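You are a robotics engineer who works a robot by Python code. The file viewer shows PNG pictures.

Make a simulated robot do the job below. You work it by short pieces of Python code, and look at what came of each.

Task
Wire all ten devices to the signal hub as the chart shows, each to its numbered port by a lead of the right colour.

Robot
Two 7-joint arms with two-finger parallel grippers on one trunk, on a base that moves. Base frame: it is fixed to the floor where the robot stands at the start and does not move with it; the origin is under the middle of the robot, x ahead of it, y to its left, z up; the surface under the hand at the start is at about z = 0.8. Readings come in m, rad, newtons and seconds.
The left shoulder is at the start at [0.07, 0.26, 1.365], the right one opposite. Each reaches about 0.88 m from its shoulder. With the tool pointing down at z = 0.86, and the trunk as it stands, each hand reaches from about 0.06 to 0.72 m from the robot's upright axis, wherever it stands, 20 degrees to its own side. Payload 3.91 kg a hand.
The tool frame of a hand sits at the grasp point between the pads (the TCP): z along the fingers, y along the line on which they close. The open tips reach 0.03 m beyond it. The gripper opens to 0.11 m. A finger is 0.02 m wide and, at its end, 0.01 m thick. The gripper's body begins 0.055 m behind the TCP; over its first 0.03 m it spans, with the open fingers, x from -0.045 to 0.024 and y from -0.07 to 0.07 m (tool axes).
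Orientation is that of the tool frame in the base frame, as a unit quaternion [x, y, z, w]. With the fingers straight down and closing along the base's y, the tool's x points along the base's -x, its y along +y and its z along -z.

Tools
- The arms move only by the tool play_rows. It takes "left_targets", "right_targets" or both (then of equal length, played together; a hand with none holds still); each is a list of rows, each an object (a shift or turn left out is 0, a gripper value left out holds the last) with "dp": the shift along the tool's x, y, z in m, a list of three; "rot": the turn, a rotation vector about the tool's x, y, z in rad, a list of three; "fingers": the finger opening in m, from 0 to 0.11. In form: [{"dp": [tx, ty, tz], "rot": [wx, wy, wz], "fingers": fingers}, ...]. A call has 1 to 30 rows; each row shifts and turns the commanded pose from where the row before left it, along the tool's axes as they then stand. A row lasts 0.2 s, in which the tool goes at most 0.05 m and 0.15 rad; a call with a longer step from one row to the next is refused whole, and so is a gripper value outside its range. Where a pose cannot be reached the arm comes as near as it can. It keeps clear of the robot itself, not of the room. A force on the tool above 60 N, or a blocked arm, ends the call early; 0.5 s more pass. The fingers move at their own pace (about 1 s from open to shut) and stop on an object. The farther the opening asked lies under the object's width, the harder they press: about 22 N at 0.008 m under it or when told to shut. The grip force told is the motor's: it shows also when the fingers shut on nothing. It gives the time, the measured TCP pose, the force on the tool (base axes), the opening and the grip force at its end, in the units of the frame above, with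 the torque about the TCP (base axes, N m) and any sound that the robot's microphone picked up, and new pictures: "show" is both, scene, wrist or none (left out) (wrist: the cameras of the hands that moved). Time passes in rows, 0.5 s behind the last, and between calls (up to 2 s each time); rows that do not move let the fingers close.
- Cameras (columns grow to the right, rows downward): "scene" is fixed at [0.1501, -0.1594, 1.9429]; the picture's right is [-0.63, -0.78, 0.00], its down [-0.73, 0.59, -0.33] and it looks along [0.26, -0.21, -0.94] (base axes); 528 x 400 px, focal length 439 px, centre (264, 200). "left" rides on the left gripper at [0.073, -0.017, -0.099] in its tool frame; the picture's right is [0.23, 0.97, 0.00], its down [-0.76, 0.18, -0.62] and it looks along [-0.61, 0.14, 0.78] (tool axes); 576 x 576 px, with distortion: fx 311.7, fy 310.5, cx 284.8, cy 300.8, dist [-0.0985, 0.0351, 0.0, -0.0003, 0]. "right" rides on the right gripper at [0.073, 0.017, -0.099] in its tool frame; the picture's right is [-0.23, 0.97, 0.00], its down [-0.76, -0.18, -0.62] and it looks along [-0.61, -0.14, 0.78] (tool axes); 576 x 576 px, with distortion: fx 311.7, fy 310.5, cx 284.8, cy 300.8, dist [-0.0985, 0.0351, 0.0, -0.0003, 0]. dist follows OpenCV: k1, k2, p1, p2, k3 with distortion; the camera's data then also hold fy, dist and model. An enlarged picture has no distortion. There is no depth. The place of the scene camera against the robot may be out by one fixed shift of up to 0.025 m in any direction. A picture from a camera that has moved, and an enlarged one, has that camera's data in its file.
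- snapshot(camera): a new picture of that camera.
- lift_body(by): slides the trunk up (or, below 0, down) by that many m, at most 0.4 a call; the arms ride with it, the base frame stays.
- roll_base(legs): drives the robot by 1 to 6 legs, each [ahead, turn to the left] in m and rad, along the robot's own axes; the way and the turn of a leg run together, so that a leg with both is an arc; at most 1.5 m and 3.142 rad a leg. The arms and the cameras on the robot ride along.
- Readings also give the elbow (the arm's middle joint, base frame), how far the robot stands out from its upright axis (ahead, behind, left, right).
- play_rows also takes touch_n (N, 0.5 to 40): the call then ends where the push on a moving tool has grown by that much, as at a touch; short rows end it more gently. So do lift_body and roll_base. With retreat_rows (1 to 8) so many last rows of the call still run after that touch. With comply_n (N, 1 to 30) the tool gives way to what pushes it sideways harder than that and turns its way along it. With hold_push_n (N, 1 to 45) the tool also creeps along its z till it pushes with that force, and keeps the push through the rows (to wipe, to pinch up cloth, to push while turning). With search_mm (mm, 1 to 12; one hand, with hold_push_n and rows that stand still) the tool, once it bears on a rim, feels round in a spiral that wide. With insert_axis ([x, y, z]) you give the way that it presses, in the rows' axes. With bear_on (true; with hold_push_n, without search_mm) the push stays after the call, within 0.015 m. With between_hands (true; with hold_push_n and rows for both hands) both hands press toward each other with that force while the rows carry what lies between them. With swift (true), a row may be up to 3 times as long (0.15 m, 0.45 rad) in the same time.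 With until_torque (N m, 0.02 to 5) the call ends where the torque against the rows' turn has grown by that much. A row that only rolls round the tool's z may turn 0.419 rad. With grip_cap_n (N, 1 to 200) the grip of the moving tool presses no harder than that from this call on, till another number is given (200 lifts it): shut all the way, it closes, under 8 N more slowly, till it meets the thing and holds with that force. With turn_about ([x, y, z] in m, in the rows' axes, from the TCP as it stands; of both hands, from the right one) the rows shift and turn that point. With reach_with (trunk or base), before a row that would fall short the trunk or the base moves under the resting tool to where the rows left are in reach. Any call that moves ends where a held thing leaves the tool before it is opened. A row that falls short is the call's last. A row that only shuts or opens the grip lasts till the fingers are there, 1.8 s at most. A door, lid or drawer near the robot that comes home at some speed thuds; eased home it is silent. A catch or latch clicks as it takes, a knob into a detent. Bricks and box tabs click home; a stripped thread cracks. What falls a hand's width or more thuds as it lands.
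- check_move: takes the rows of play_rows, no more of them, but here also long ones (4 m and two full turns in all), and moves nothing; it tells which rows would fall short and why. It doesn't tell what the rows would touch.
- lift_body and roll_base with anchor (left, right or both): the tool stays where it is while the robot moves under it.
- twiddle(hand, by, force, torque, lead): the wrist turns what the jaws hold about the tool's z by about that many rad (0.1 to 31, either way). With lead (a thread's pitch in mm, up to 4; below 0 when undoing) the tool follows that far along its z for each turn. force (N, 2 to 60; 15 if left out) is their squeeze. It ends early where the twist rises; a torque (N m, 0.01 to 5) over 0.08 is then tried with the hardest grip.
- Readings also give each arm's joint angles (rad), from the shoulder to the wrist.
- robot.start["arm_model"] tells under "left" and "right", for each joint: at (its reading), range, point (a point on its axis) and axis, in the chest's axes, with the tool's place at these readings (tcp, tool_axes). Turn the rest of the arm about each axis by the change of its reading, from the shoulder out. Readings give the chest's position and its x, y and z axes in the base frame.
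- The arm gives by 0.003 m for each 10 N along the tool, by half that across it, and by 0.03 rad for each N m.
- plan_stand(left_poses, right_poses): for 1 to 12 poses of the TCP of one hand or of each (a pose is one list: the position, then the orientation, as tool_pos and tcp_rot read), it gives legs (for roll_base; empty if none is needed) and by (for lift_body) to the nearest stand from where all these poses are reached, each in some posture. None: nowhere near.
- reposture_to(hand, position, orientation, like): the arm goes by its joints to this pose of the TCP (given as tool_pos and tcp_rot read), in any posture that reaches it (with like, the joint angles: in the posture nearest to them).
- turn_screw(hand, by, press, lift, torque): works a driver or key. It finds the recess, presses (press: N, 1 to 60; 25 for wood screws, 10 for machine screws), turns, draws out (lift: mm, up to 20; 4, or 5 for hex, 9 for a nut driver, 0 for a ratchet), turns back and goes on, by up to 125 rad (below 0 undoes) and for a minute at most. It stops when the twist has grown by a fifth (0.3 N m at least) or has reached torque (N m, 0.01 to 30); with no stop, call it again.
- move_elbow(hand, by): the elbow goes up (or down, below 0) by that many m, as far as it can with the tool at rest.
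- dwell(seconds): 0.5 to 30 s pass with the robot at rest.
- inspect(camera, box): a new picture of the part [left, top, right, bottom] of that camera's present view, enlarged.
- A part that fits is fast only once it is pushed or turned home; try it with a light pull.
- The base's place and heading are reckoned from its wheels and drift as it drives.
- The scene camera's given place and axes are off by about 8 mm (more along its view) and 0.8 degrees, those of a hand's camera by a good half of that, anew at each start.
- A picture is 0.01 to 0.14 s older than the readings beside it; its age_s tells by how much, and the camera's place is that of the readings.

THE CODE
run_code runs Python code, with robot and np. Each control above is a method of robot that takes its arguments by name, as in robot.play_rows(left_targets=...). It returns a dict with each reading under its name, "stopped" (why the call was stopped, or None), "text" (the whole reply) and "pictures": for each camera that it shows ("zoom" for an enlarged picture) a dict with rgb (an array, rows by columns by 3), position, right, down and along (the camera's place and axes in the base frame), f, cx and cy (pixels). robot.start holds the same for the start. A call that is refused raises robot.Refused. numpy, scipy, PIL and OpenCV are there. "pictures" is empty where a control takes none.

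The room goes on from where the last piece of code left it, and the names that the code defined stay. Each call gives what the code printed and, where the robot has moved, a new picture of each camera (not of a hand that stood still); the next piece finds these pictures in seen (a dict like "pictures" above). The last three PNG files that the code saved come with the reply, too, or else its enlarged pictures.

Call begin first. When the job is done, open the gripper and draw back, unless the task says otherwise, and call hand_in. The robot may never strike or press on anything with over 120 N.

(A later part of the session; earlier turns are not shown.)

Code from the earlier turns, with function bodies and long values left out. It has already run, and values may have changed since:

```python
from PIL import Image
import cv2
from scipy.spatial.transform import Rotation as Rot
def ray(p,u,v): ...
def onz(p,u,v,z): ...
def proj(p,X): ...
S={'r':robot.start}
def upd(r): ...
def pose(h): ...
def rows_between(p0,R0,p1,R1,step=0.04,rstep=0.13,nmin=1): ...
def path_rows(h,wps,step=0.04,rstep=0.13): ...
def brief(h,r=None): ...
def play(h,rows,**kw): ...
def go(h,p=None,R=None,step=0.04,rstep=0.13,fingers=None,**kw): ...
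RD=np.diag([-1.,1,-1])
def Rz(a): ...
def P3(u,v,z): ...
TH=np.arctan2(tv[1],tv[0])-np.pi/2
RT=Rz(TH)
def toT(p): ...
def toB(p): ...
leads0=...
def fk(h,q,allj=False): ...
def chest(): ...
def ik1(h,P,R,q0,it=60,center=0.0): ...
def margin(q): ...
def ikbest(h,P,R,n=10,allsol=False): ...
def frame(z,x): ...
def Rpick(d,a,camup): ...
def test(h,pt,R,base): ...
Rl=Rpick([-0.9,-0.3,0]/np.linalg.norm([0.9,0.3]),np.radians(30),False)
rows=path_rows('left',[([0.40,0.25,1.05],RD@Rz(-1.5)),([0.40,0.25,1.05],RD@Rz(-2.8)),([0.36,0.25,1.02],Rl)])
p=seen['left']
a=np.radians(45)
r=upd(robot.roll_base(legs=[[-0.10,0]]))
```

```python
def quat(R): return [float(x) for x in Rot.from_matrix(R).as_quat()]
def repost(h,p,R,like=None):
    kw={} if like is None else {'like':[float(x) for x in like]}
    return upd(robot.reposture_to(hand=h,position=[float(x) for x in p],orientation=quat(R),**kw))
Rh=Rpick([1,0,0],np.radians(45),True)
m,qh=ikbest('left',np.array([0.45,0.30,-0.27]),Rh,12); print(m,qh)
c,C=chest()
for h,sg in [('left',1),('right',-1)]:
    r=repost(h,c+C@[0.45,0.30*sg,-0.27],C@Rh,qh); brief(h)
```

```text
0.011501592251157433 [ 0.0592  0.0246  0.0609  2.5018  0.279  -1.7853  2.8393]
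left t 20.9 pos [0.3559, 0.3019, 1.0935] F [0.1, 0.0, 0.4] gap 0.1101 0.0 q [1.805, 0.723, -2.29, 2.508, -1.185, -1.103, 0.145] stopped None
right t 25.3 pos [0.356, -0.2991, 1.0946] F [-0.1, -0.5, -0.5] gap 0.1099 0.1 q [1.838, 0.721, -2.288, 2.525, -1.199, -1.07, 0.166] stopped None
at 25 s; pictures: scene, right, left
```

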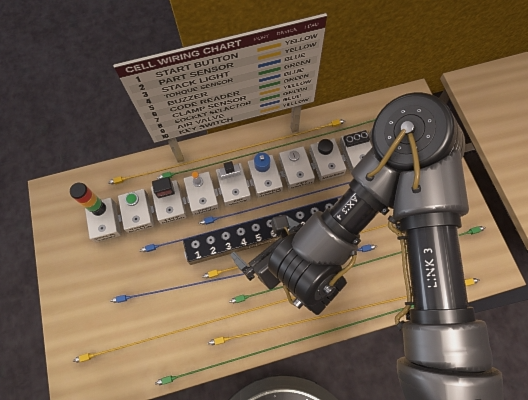

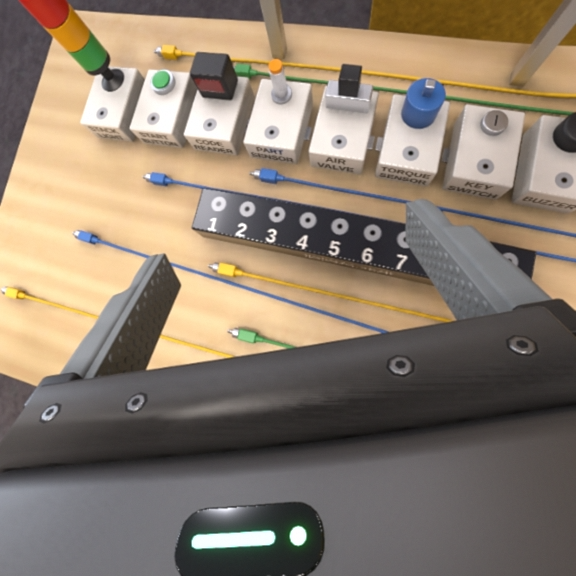

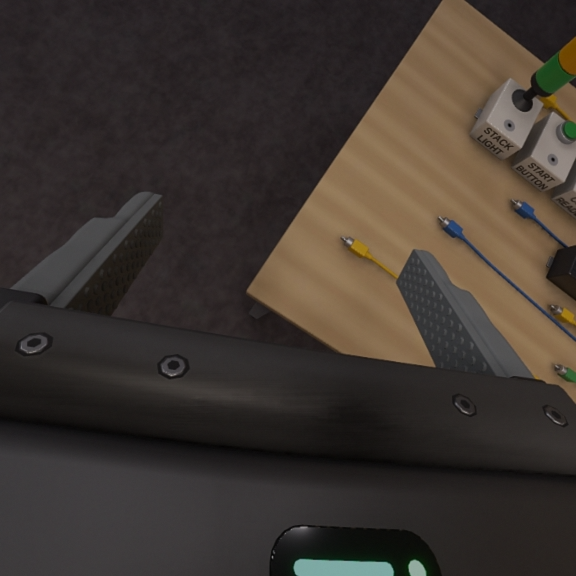

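```python
def baseT():
    x,y,hd=S['r']['robot x, y, heading']; b=toT([x,y,0]); return b[0],b[1],hd-TH
s0,t0_,h0=baseT(); print(s0,t0_,h0)
ds,dt=0.04-s0,-0.175-t0_; ang=np.arctan2(dt,ds)
r=upd(robot.roll_base(legs=[[0,float(ang-h0)],[float(np.hypot(ds,dt)),0],[0,float(-ang)]])); print(r['text']); print(baseT())
```

```text
-0.09185768534355264 -0.03541660123903583 0.40248965427594097
time: 32.7
left_tool_pos: [0.5037, -0.0612, 1.0946]
left_tcp_rot: [0.91, -0.168, 0.374, 0.066]
left_force: [0.4, 0.4, 0.5]
left_torque: [0.02, 0.02, -0.02]
left_finger_gap: 0.1101
left_finger_force: 0.0
left_joint angles: [1.84, 0.705, -2.306, 2.525, -1.203, -1.084, 0.188]
left_elbow: [0.4891, 0.1438, 1.4199]
right_tool_pos: [0.2893, -0.6214, 1.0932]
right_tcp_rot: [0.911, -0.167, 0.372, 0.068]
right_force: [0.0, -0.8, 0.3]
right_torque: [0.01, 0.01, 0.02]
right_finger_gap: 0.1099
right_finger_force: 0.1
right_joint angles: [1.836, 0.719, -2.29, 2.524, -1.197, -1.073, 0.166]
right_elbow: [0.1368, -0.7685, 1.4151]
trunk travel left (down, up): [-0.869, 0.071]
robot x, y, heading: [-0.0277, -0.177, -0.363]
stands out: [0.484, 0.284, 0.568, 0.573]
chest position: [-0.03, -0.1785, 1.3586]
chest axes: [[0.9343, -0.3564, -0.0003], [0.3564, 0.9343, 0.0004], [0.0001, -0.0005, 1.0]]
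(np.float64(0.04332494582423007), np.float64(-0.17383681735848575), np.float64(0.036489654275940975))
at 33 s; pictures: scene, right, left
```

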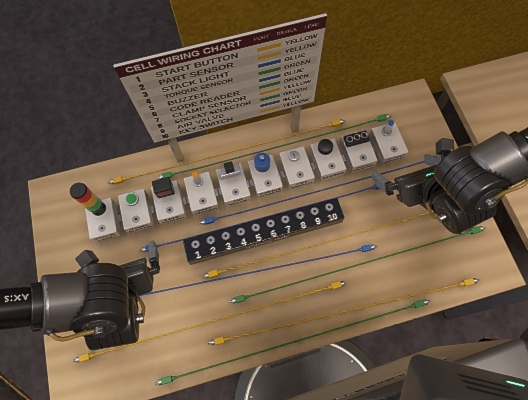

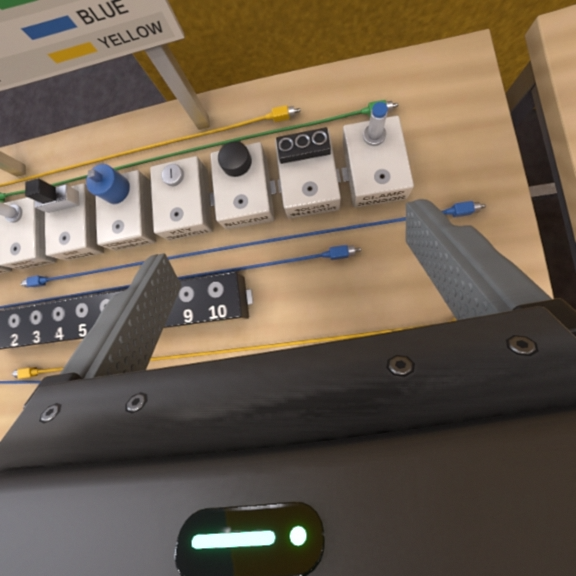

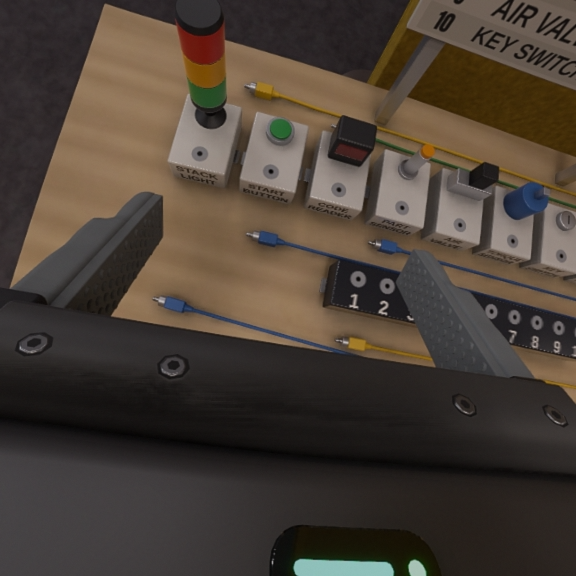

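```python
def poseT(h):
    p,R=pose(h); return RT.T@p,RT.T@R
def camT(p):
    q=dict(p)
    for k in ('position','right','down','along'): q[k]=RT.T@np.array(p[k],float)
    return q
def rowsT(h,wps,step=0.04,rstep=0.13):
    return path_rows(h,[(None if p is None else RT@np.array(p,float),None if R is None else RT@R) for p,R in wps],step,rstep)
def chk(h,wps):
    return robot.check_move(**{h+'_targets':rowsT(h,wps,1,1.5)})['text']
def goT(h,p=None,R=None,step=0.04,rstep=0.13,fingers=None,**kw):
    rows=rowsT(h,[(p,R)],step,rstep)
    if fingers is not None: rows[0]['fingers']=fingers
    r=play(h,rows,**kw)
    if 'out of reach' in r['text']: print('REACH:',[l for l in r['text'].split('\n') if 'out of reach' in l])
    return r
def briefT(h):
    r=S['r']; p,R=poseT(h)
    print(h,'t',r['time'],'posT',p,'zT',R[:,2].round(3),'F',(RT.T@np.array(r[h+'_force'])).round(1),'gap',r[h+'_finger_gap'],r[h+'_finger_force'],'q',r[h+'_joint angles'],'stop',r['stopped'])
def snap(h):
    r=robot.snapshot(camera=h); upd(r); p=camT(r['pictures'][h]); p['hand']=h
    if h!='scene': p['tp'],p['tR']=poseT(h); p['q']=S['r'][h+'_joint angles']
    return p
print(robot.snapshot(camera='left')['text'])
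def dirv(a): return np.array([np.cos(a),np.sin(a),0])
D=np.radians
CAL=[]
for h,sg,tc in [('left',1,-0.175),('right',-1,-0.175)]:
    for (s,dt,z,yaw,tilt) in [(0.53,0.32,1.0,0,45),(0.54,0.20,0.96,-20,35),(0.52,0.08,0.95,-30,45),(0.50,0.14,0.93,10,25),(0.48,0.28,0.95,-45,20),(0.55,0.36,0.98,-10,50),(0.48,0.34,1.03,0,45)]:
        P=[s,tc+sg*dt,z]; R=Rpick(dirv(sg*D(yaw)),D(tilt),True)
        c=chk(h,[(P,R)])
        if 'every row' not in c: print(h,P,c); continue
        goT(h,P,R); robot.dwell(seconds=0.5); upd(robot.dwell(seconds=0.5)); briefT(h); CAL.append(snap(h))
def sheet(ims,name,cols=4,sz=None):
    ims=[np.asarray(i) for i in ims]
    if sz: ims=[cv2.resize(i,(sz,int(sz*i.shape[0]/i.shape[1])),interpolation=cv2.INTER_AREA if sz<i.shape[1] else cv2.INTER_CUBIC) for i in ims]
    H=max(i.shape[0] for i in ims);W=max(i.shape[1] for i in ims); n=len(ims); cols=min(cols,n); rws=(n+cols-1)//cols
    o=np.zeros((rws*H,cols*W,3),np.uint8)
    for k,i in enumerate(ims): o[k//cols*H:k//cols*H+i.shape[0],k%cols*W:k%cols*W+i.shape[1]]=i
    Image.fromarray(o).save(name)
sheet([c['rgb'][:380] for c in CAL],'a.png',3)
```

```text
taken
left t 34.7 posT [0.5279 0.1453 0.9969] zT [ 0.708 -0.005 -0.706] F [ 0.2  0.4 -1.3] gap 0.1101 0.0 q [1.234, 1.021, -1.895, 2.194, -0.337, -1.068, -1.121] stop None
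left t 37.1 posT [0.5408 0.0258 0.959 ] zT [ 0.539 -0.186 -0.821] F [ 0.2 -0.6 -0.2] gap 0.1101 0.1 q [1.309, 0.689, -1.911, 2.04, -0.663, -0.845, -0.969] stop None
left t 40.2 posT [ 0.5171 -0.0955  0.9534] zT [ 0.612 -0.36  -0.704] F [0.5 0.6 0.6] gap 0.1101 0.0 q [1.148, 0.508, -1.941, 2.016, -0.197, -1.016, -1.419] stop None
left t 43.1 posT [ 0.5011 -0.035   0.9281] zT [ 0.417  0.072 -0.906] F [ 0.6 -0.6 -0.4] gap 0.1101 0.0 q [1.223, 0.267, -1.817, 1.881, -1.459, -0.848, 0.243] stop None
left t 46.0 posT [0.4823 0.1035 0.9516] zT [ 0.248 -0.239 -0.939] F [-0.7 -0.6  0. ] gap 0.1101 0.0 q [1.297, 0.908, -1.848, 2.039, -0.822, -0.442, -1.456] stop None
left t 48.9 posT [0.5507 0.1854 0.9806] zT [ 0.749 -0.133 -0.649] F [0.4 0.2 0.3] gap 0.1101 0.1 q [0.99, 1.141, -1.73, 2.025, 0.026, -0.721, -1.665] stop None
left t 51.1 posT [0.4784 0.165  1.0301] zT [ 0.708 -0.004 -0.706] F [-0.5 -0.2 -0.5] gap 0.1101 0.0 q [1.138, 1.176, -1.775, 2.365, -0.368, -1.115, -1.176] stop None
right t 53.3 posT [ 0.5316 -0.4973  1.0002] zT [ 0.71   0.007 -0.705] F [ 0.5 -0.4  0. ] gap 0.1099 0.0 q [1.19, 1.122, -1.885, 2.232, -0.253, -1.08, -1.192] stop None
right t 55.8 posT [ 0.5397 -0.3735  0.9596] zT [ 0.54  0.19 -0.82] F [-0.7  0.2  0. ] gap 0.1099 0.0 q [1.262, 0.771, -1.901, 2.082, -0.63, -0.897, -0.979] stop None
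right t 58.1 posT [ 0.5183 -0.2532  0.9497] zT [ 0.609  0.358 -0.708] F [ 0.3 -0.3 -0.4] gap 0.1099 0.1 q [1.117, 0.576, -1.95, 2.053, -0.127, -1.058, -1.459] stop None
right t 60.9 posT [ 0.502  -0.3169  0.9308] zT [ 0.421 -0.074 -0.904] F [ 0.1 -0.3 -0.3] gap 0.1099 0.0 q [1.267, 0.302, -1.901, 1.955, -1.463, -0.841, 0.387] stop None
right t 64.0 posT [ 0.4794 -0.4549  0.9481] zT [ 0.239  0.245 -0.94 ] F [-0.2  0.7  0.1] gap 0.1099 0.0 q [1.311, 0.997, -1.913, 2.089, -0.761, -0.461, -1.45] stop None
right t 66.9 posT [ 0.549  -0.536   0.9806] zT [ 0.756  0.128 -0.642] F [-0.  -0.8 -0.4] gap 0.1099 0.0 q [0.977, 1.223, -1.813, 2.072, 0.175, -0.74, -1.71] stop None
right t 69.0 posT [ 0.4799 -0.5151  1.0309] zT [ 0.707 -0.    -0.707] F [-0.3 -0.7 -0.1] gap 0.1099 0.1 q [1.147, 1.267, -1.876, 2.407, -0.171, -1.14, -1.297] stop None
at 69 s; pictures: scene, right, left, a.png
```

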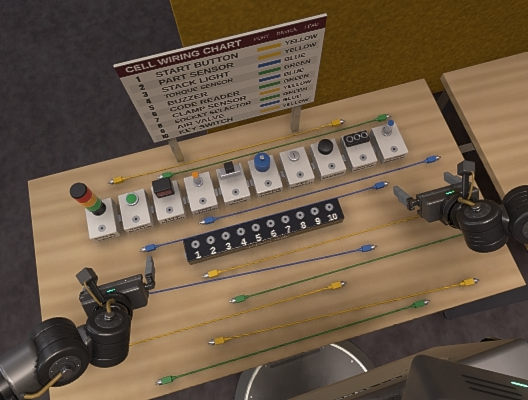

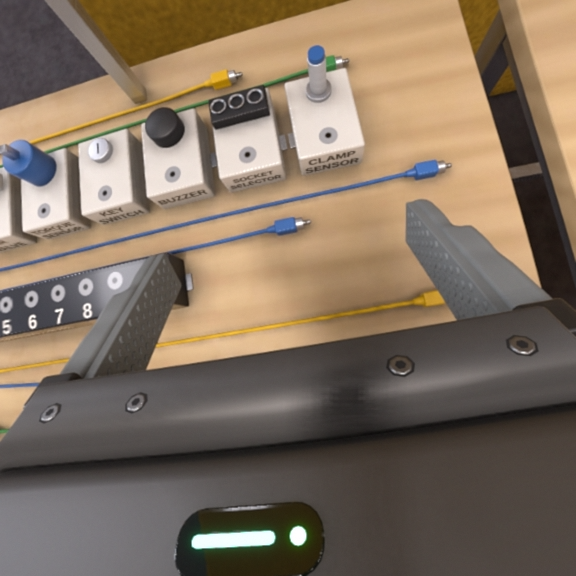

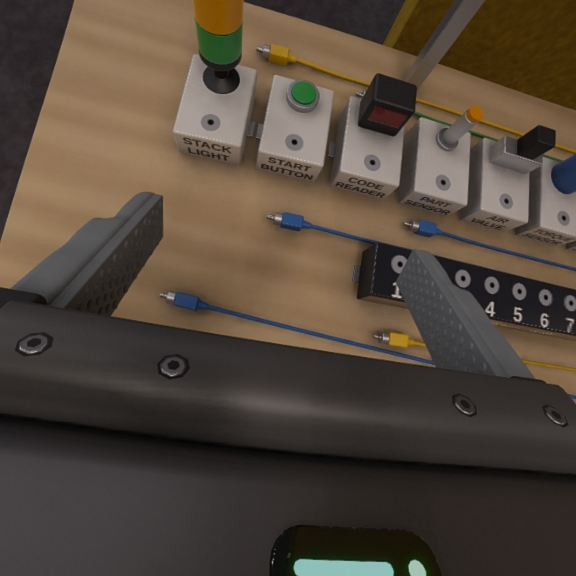

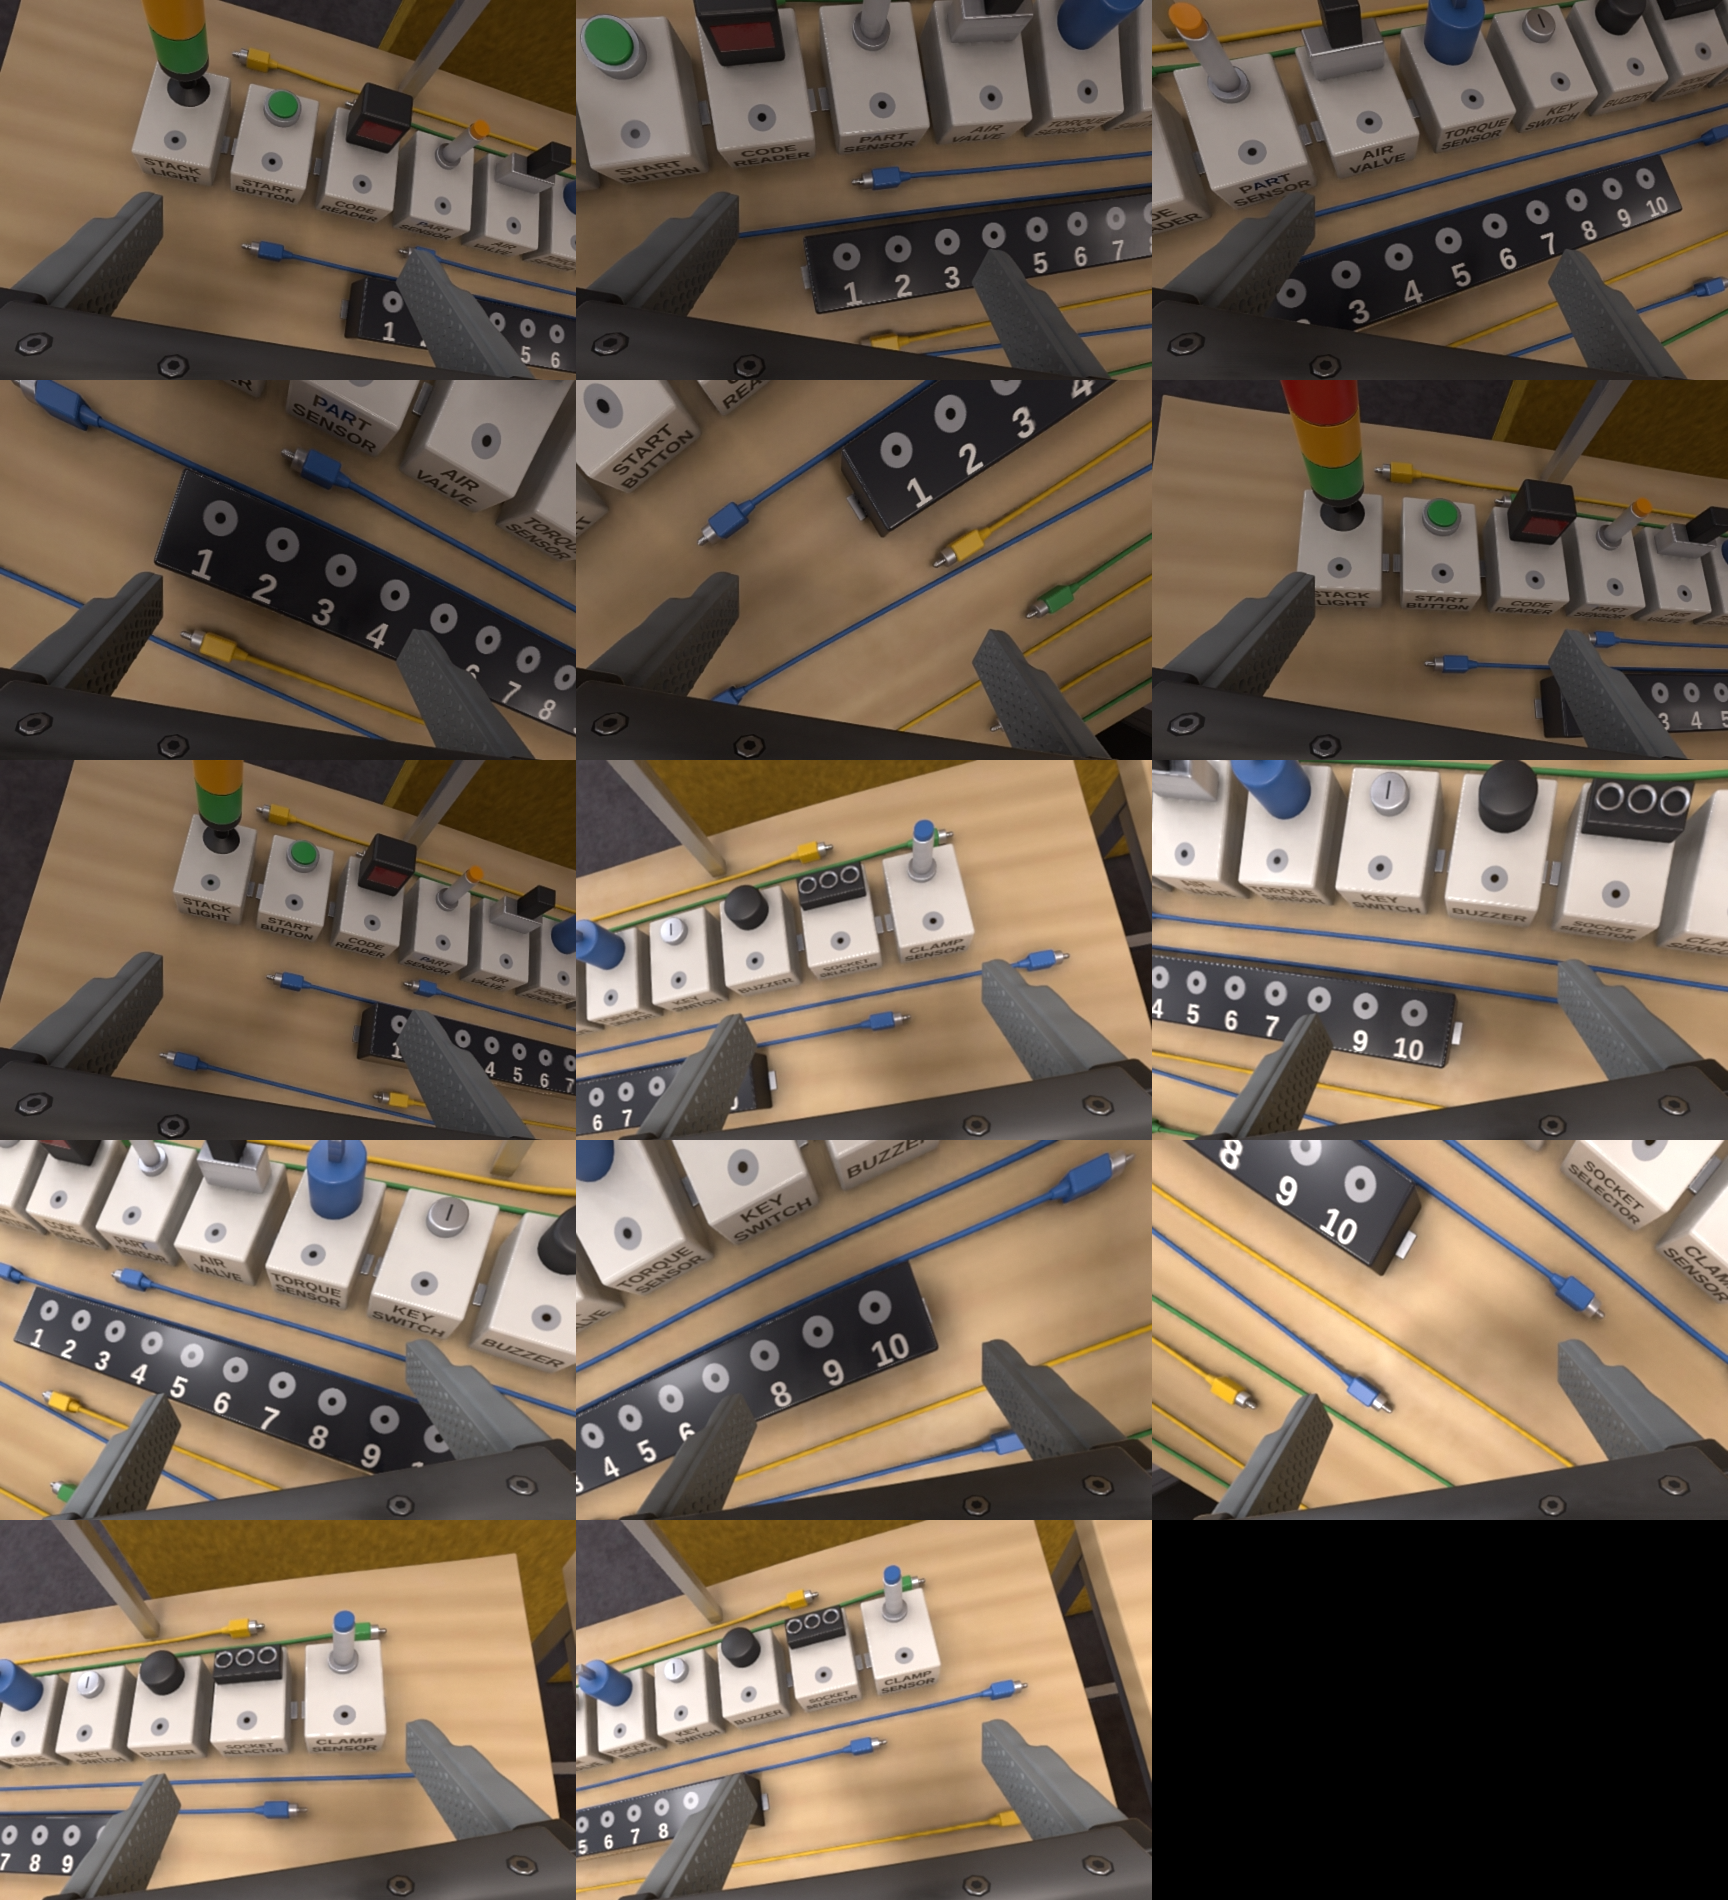

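```python
from scipy.optimize import least_squares
def tri(obs):
    A=np.zeros((3,3));b=np.zeros(3)
    for p,u,v in obs:
        d=ray(p,u,v);M=np.eye(3)-np.outer(d,d);A+=M;b+=M@p['position']
    return np.linalg.solve(A,b)
print('part',tri([(CAL[0],443,205),(CAL[1],306,105),(CAL[2],100,152),(CAL[5],463,206)]))
print('p3',tri([(CAL[1],371,241),(CAL[2],139,293),(CAL[3],341,190),(CAL[5],508,312)]))
print('key',tri([(CAL[7],103,220),(CAL[8],228,107),(CAL[9],424,143),(CAL[10],166,27)]))
print('p9',tri([(CAL[8],213,246),(CAL[9],384,279),(CAL[10],242,191),(CAL[11],153,8)]))
def projN(p,X):
    d=np.asarray(X,float)-p['position']; z=d@p['along']; x=d@p['right']/z; y=d@p['down']/z
    if p.get('dist') is not None:
        k1,k2,p1,p2,k3=p['dist']; r2=x*x+y*y; s=1+k1*r2+k2*r2*r2+k3*r2**3
        x,y=x*s+2*p1*x*y+p2*(r2+2*x*x), y*s+p1*(r2+2*y*y)+2*p2*x*y
    return np.stack([p['cx']+p['f']*x,p['cy']+p.get('fy',p['f'])*y],-1)
def rect(p,c,hs,ht,res=0.00025):
    # top view, up = +s, left = +t
    a=np.arange(-round(hs/res),round(hs/res)+1)*res; b=np.arange(-round(ht/res),round(ht/res)+1)*res
    X=np.stack([c[0]-a[:,None]+0*b[None],c[1]-b[None]+0*a[:,None],c[2]+0*a[:,None]+0*b[None]],-1)
    uv=projN(p,X).astype(np.float32)
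    return cv2.remap(np.ascontiguousarray(p['rgb']),uv[...,0],uv[...,1],cv2.INTER_CUBIC)
for h in ['left','right']:
    c=[x for x in CAL if x['hand']==h]
    for x in c[:3]: print(h,x['tR'].T@(x['position']-x['tp']),Rot.from_matrix(x['tR'].T@np.c_[x['right'],x['down'],x['along']]).as_rotvec())
```

```text
part [ 0.6716 -0.0262  0.85  ]
p3 [ 0.557  -0.0394  0.8832]
key [ 0.6689 -0.2941  0.8464]
p9 [ 0.5593 -0.2986  0.8471]
left [ 0.0738 -0.0156 -0.1009] [-0.5671 -0.4499  1.2867]
left [ 0.073  -0.0158 -0.0999] [-0.567  -0.4479  1.2876]
left [ 0.0755 -0.017  -0.0971] [-0.5677 -0.4495  1.2891]
right [ 0.0744  0.0177 -0.1   ] [-0.4798 -0.6029  1.7236]
right [ 0.074   0.0168 -0.1001] [-0.4786 -0.6017  1.7269]
right [ 0.0748  0.018  -0.0999] [-0.4826 -0.6039  1.7213]
at 69 s; pictures: none, as the robot has not moved
```

```python
DEV=['stack','start','code','part','air','torque','key','buzzer','socket','clamp']
SK={}
for i,n in enumerate(DEV): SK[n]=np.array([0.670,-0.0262-0.0893*(i-3),0.848])
for i in range(10): SK['p%d'%(i+1)]=np.array([0.562,0.021-0.040*i,0.84])
ims=[]
for c in CAL:
    im=c['rgb'].copy()
    for n,X in SK.items():
        if (X-c['position'])@c['along']>0.03:
            u=projN(c,X)
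            if np.all(np.abs(u-288)<300): cv2.circle(im,(int(u[0]),int(u[1])),3,(255,0,0),-1)
    ims.append(im[:380])
sheet(ims,'a.png',3)
```

```text
at 69 s; pictures: a.png
```

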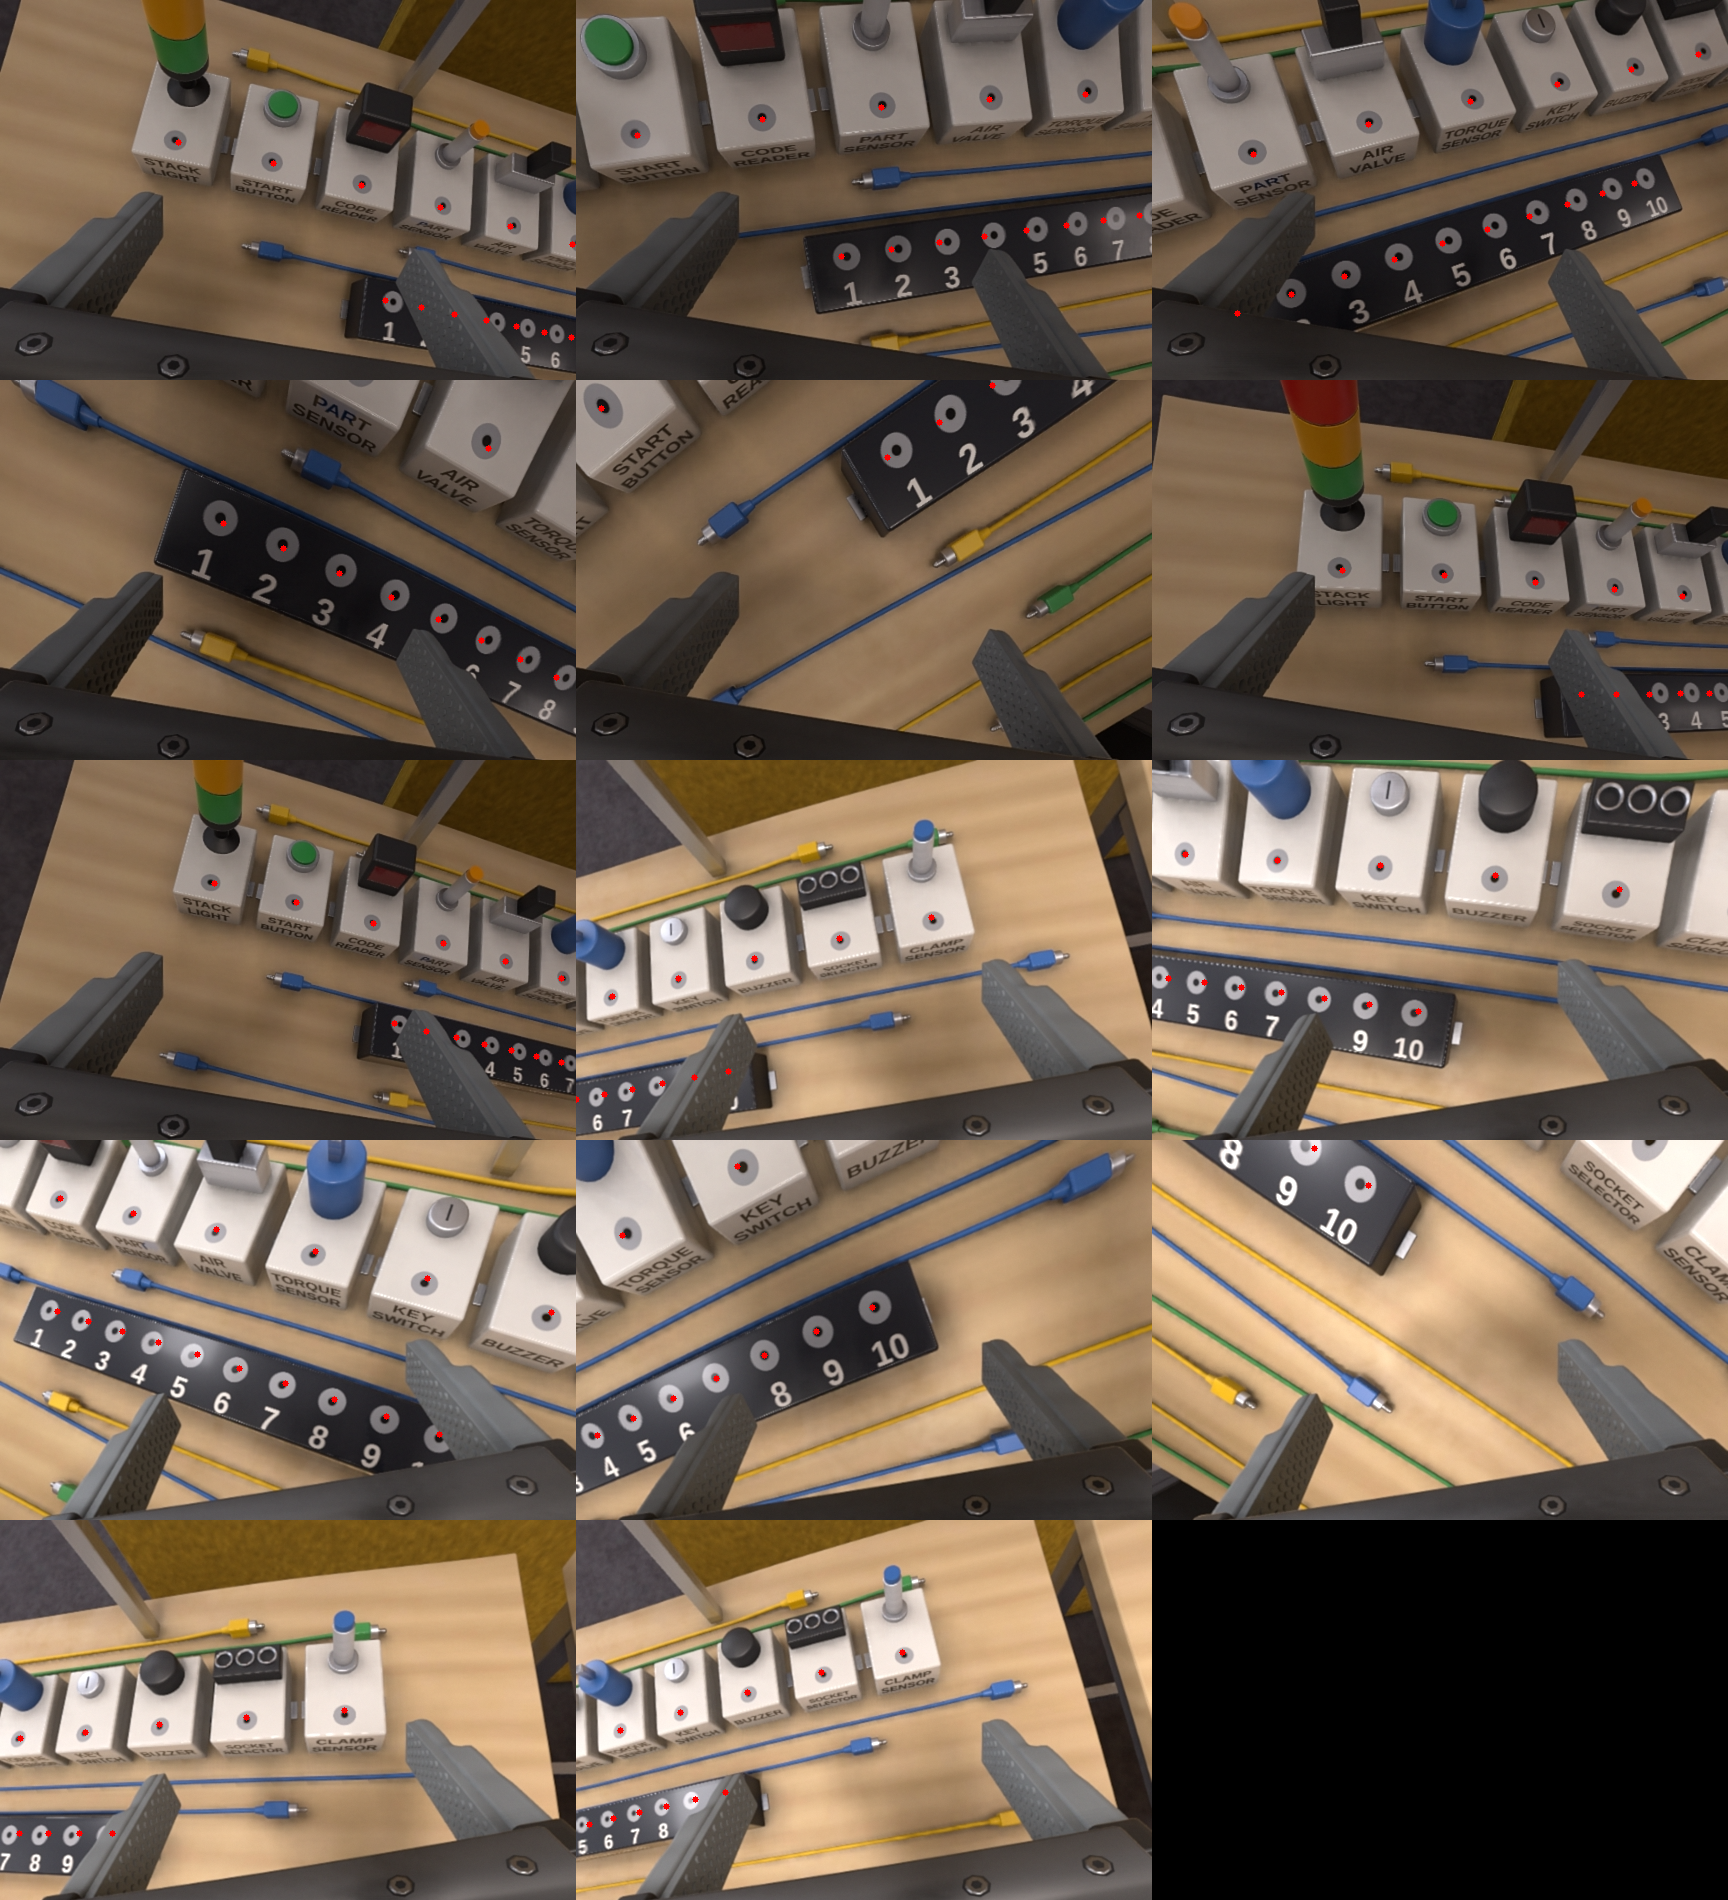

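```python
for i in range(10): SK['p%d'%(i+1)][2]=0.848
RES=0.00025
def tmpl(hub):
    n=52; y,x=np.mgrid[-n:n+1,-n:n+1]*RES; r=np.hypot(x,y)
    t=np.where(r<0.0032,0.05,np.where(r<0.0095,0.55,0.12 if hub else 0.8)).astype(np.float32)
    return cv2.GaussianBlur(t,(0,0),2)
TM={True:tmpl(True),False:tmpl(False)}
def findsock(c,n,X=None,w=0.008):
    X=SK[n] if X is None else X
    if (X-c['position'])@c['along']<0.03: return None
    u=projN(c,X)
    if not(15<u[0]<561 and 15<u[1]<340): return None
    g=rect(c,X,0.013+w,0.013+w).astype(np.float32).mean(2)
    m=cv2.matchTemplate(g,TM[n[1:].isdigit()],cv2.TM_CCOEFF_NORMED); i,j=np.unravel_index(m.argmax(),m.shape)
    if i in(0,m.shape[0]-1) or j in(0,m.shape[1]-1): return None
    di=0.5*(m[i-1,j]-m[i+1,j])/(m[i-1,j]-2*m[i,j]+m[i+1,j]); dj=0.5*(m[i,j-1]-m[i,j+1])/(m[i,j-1]-2*m[i,j]+m[i,j+1])
    Y=X+np.array([-(i+di-(m.shape[0]-1)/2)*RES,-(j+dj-(m.shape[1]-1)/2)*RES,0])
    return Y,projN(c,Y),m.max()
OBS=[]
for k,c in enumerate(CAL):
    for n in SK:
        f=findsock(c,n)
        if f and f[2]>0.85: OBS.append((k,n,f[1]))
print(len(OBS))
def corr(c,x):
    q=dict(c); M=np.c_[c['right'],c['down'],c['along']]; U,_,V=np.linalg.svd(M); M=U@V
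    q['position']=c['position']+M@x[:3]; M=M@Rot.from_rotvec(x[3:6]).as_matrix()
    q['right'],q['down'],q['along']=M.T; return q
names=list(SK)
def unpack(x):
    cc={'left':x[:6],'right':x[6:12]}; P={n:np.r_[x[14+2*i:16+2*i],x[12+(i>=10)]] for i,n in enumerate(names)}; return cc,P,x[54:].reshape(-1,6)
def res(x):
    cc,P,e=unpack(x); cams=[corr(c,cc[c['hand']]+e[k]) for k,c in enumerate(CAL)]
    return np.r_[np.concatenate([(projN(cams[k],P[n])-u)/0.3 for k,n,u in OBS]),x[:12]/np.tile([.004]*3+[.008]*3,2),(e/([.0008]*3+[.002]*3)).ravel()]
x0=np.r_[np.zeros(12),.848,.848,np.concatenate([SK[n][:2] for n in names]),np.zeros(6*len(CAL))]
sol=least_squares(res,x0,loss='soft_l1',x_scale=1e-3); CC,P,e=unpack(sol.x)
print(CC); print('rms px',np.sqrt(np.mean(res(sol.x)[:2*len(OBS)]**2))*.3); print(e*1000)
for n in names: print(n,P[n])
sd=np.sqrt(np.diag(np.linalg.inv(sol.jac.T@sol.jac))); print(sd[:16]*1000)
```

```text
118
{'left': array([-0.0008,  0.0057,  0.0068,  0.0025, -0.0021,  0.003 ]), 'right': array([-0.0008,  0.0044,  0.0019,  0.0013,  0.0108, -0.0032])}
rms px 0.05690532551788739
[[-0.4554 -0.1127  0.8956  0.2594 -2.1606 -0.7719]
 [-0.3871 -0.1328 -0.2072  0.3795  0.219   0.3319]
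 [ 0.316   0.5352  0.0576 -1.4123  0.2804 -0.047 ]
 [ 0.3398  0.2343  0.2466  0.2073  0.819  -0.0331]
 [-0.1651 -0.428  -0.3703  0.8231 -0.1358 -0.1556]
 [-0.0001  1.0043 -0.273  -1.7292  0.0545  0.8225]
 [ 0.2837 -0.7426  0.0434  1.1765  0.1673  0.0443]
 [-0.1835 -0.3255  0.4323  0.4593  0.0935  1.6206]
 [ 0.1302  0.3088  0.0861 -0.4785  0.1718 -0.7633]
 [-0.5484 -0.3038  0.4016  0.9675 -0.4994  1.6442]
 [ 0.3095  0.996  -0.5191 -0.612  -0.2629 -0.9635]
 [ 0.2982  0.154   0.2101 -0.3907  0.3898  0.2389]
 [ 0.2789 -0.2717 -0.4496  0.2052  0.864  -1.1173]
 [-0.4055 -0.1033 -0.1325 -0.011  -0.2961 -0.4029]]
stack [0.6664 0.2445 0.8432]
start [0.6663 0.1548 0.8432]
code [0.6662 0.0649 0.8432]
part [ 0.6661 -0.025   0.8432]
air [ 0.666  -0.1148  0.8432]
torque [ 0.6659 -0.2046  0.8432]
key [ 0.6656 -0.2945  0.8432]
buzzer [ 0.6654 -0.3843  0.8432]
socket [ 0.6651 -0.474   0.8432]
clamp [ 0.6648 -0.5637  0.8432]
p1 [0.5563 0.02   0.8432]
p2 [ 0.5562 -0.0199  0.8432]
p3 [ 0.5563 -0.0598  0.8432]
p4 [ 0.5563 -0.0998  0.8432]
p5 [ 0.5562 -0.1396  0.8432]
p6 [ 0.5561 -0.1795  0.8432]
p7 [ 0.556  -0.2194  0.8432]
p8 [ 0.556  -0.2593  0.8432]
p9 [ 0.5559 -0.2992  0.8432]
p10 [ 0.5557 -0.3391  0.8432]
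[1.1326 1.2191 1.7113 3.0214 1.41   2.3162 1.2311 1.3165 1.6709 3.1031 1.4903 2.326  1.9113 1.8557 1.463  1.3721]
at 69 s; pictures: none, as the robot has not moved
```

```python
SK=P
def cam(h,box=None):
    if box is None: r=robot.snapshot(camera=h); p=r['pictures'][h]
    else: r=robot.inspect(camera=h,box=[int(b) for b in box]); p=r['pictures']['zoom']
    p=camT(p); p['hand']=h
    if h!='scene': p['raw']=dict(p); p['tp'],p['tR']=poseT(h)
    return corr(p,CC[h])
# scene camera correction
scT=camT(robot.snapshot(camera='scene')['pictures']['scene'])
uv=[(306,684),(407,657),(508,629),(608,602),(706,575),(803,549),(900,523),(995,498),(1089,472),(1182,447),(586,732),(632,719),(677,707),(722,694),(766,682),(811,670),(855,657),(899,645),(944,633),(987,621)]
uv=(np.array(uv)+.5)/3-.5
f=lambda x: np.r_[(projN(corr(scT,x),np.array([SK[n] for n in names]))-uv).ravel()/0.2,x/np.array([.03]*3+[.015]*3)]
CC['scene']=least_squares(f,np.zeros(6),x_scale=1e-3).x; print(CC['scene'],np.abs(f(CC['scene'])).max())
scc=corr(scT,CC['scene'])
LP={k:[onz(scc,(u[0]+.5)/3-.5,(u[1]+.5)/3-.5,.807) for u in v] for k,v in leads0.items()}
for k in LP: print(k,*LP[k])
for n,u in dict(tl=(84,543),tr=(1273,238),br=(1572,845),fr=(800,1083),l=(150,1190),legl=(540,485),legr=(884,394)).items(): print(n,onz(scc,u[0]/3,u[1]/3,.8))
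X=LP['B3'][0]
def zoomat(h,X,half=48):
    c=cam(h); u=projN(c,X); u=np.clip(u,half,576-half)
    return cam(h,[u[0]-half,u[1]-half,u[0]+half,u[1]+half])
R=Rpick([1,0,0],D(38),True); goT('left',X+[-0.03,0,0.06],R); upd(robot.dwell(seconds=1)); briefT('left'); z1=zoomat('left',X,60)
R=Rpick([1,0,0],D(80),True); print(chk('left',[(X+[-0.07,0,0.09],R)]))
R=Rpick([1,0,0],D(20),True); goT('left',X+[0.05,0,0.05],R); upd(robot.dwell(seconds=1)); briefT('left'); z2=zoomat('left',X,60)
sheet([z1['rgb'],z2['rgb']],'a.png')
```

```text
[-0.0045 -0.0278  0.0211  0.0092 -0.0191  0.0048] 1.310730194331029
Yb [0.8068 0.1928 0.807 ] [ 0.8045 -0.4521  0.807 ]
Gb [0.7811 0.0592 0.807 ] [ 0.7837 -0.5839  0.807 ]
B1 [ 0.6211 -0.0254  0.807 ] [ 0.6201 -0.6694  0.807 ]
B2 [0.5911 0.1411 0.807 ] [ 0.5873 -0.503   0.807 ]
Y1 [ 0.4781 -0.0018  0.807 ] [ 0.4762 -0.6476  0.807 ]
B3 [0.4811 0.2372 0.807 ] [ 0.4303 -0.4082  0.807 ]
G1 [ 0.398  -0.0509  0.807 ] [ 0.3967 -0.6974  0.807 ]
Y2 [0.3653 0.3478 0.807 ] [ 0.3621 -0.2983  0.807 ]
Y3 [0.314  0.0229 0.807 ] [ 0.2758 -0.6239  0.807 ]
G2 [0.2613 0.1662 0.807 ] [ 0.2607 -0.4821  0.807 ]
tl [0.8788 0.4376 0.8   ]
tr [ 0.8732 -0.7574  0.8   ]
br [ 0.238  -0.7586  0.8   ]
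fr [ 0.2358 -0.0776  0.8   ]
l [0.301  0.4403 0.8   ]
legl [0.8154 0.0121 0.8   ]
legr [ 0.8155 -0.3293  0.8   ]
left t 71.5 posT [0.4523 0.2371 0.8695] zT [ 0.61   0.003 -0.792] F [ 0.5 -1.  -0.4] gap 0.1101 0.1 q [0.775, 1.157, -1.824, 1.941, 0.161, -0.759, -1.607] stop None
every row is in reach
left t 73.6 posT [0.5293 0.2366 0.8551] zT [ 0.346 -0.004 -0.938] F [-0.7 -1.2 -0.4] gap 0.1101 0.0 q [1.021, 0.956, -1.709, 1.628, -0.639, -0.501, -1.157] stop None
at 74 s; pictures: scene, left, a.png
```

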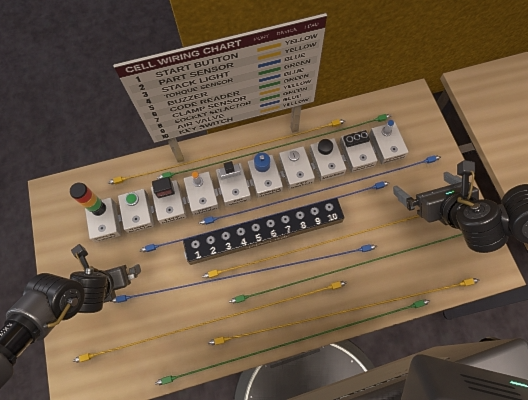

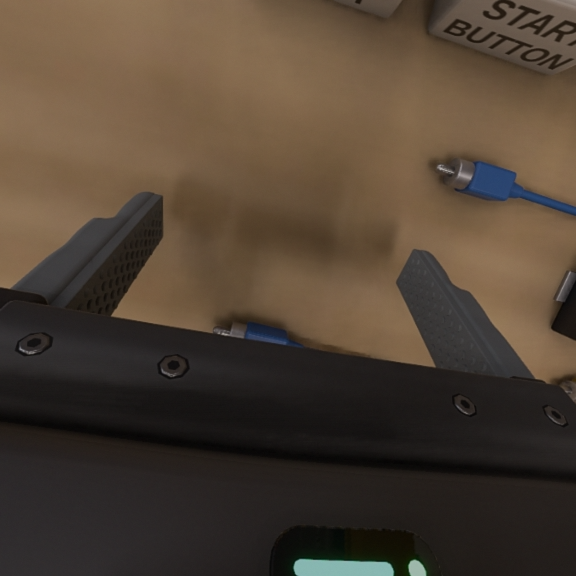

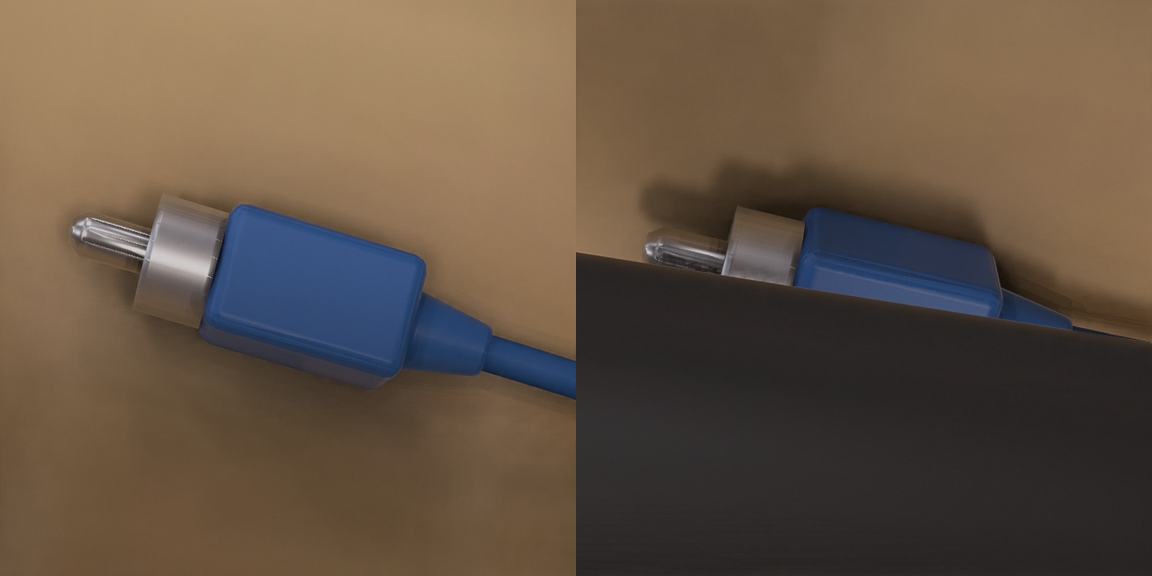

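```python
tip=tri([(z1,71,229),(z2,644-576,247)]); print('tip',tip)
print('relief end',tri([(z1,490,352),(z2,1073-576,333)]))
for n,u in dict(tip=(71,229),pinbase=(145,250),collar_end=(213,270),relief0=(415,328),relief1=(490,352),c1=(160,194),c2=(134,310),pin1=(100,216),pin2=(90,260),cab1=(530,347),cab2=(520,380)).items(): print(n,onz(z1,*u,tip[2]))
for n,u in dict(a=(232,203),b=(428,258),c=(400,375),d=(204,320)).items(): print(n,onz(z1,*u,tip[2]+0.006))
Image.fromarray(rect(z1,tip+[0,-0.025,0],0.02,0.035,0.0001)).save('a.png')
goT('left',[0.50,0.24,0.93],Rpick([1,0,0],D(45),True),fingers=0.0); play('left',[{'fingers':0.0}]); briefT('left')
fz=cam('left',[170,120,410,360]); Image.fromarray(fz['rgb']).save('b.png')
```

```text
tip [0.4828 0.2639 0.8094]
relief end [0.4794 0.2113 0.807 ]
tip [0.4828 0.2643 0.8094]
pinbase [0.4822 0.2554 0.8094]
collar_end [0.4816 0.2471 0.8094]
relief0 [0.4799 0.2217 0.8094]
relief1 [0.4789 0.212  0.8094]
c1 [0.4891 0.2548 0.8094]
c2 [0.475  0.2554 0.8094]
pin1 [0.485  0.2612 0.8094]
pin2 [0.4797 0.2615 0.8094]
cab1 [0.4805 0.2072 0.8094]
cab2 [0.4763 0.2077 0.8094]
a [0.4884 0.2465 0.8154]
b [0.487  0.2228 0.8154]
c [0.4729 0.2235 0.8154]
d [0.4745 0.2472 0.8154]
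left t 75.4 posT [0.4995 0.2388 0.9297] zT [ 0.708  0.001 -0.706] F [-0.6 -0.   0.1] gap 0.0 16.5 q [0.845, 1.196, -1.759, 1.995, 0.166, -0.771, -1.646] stop None
at 75 s; pictures: scene, left, a.png, b.png
```

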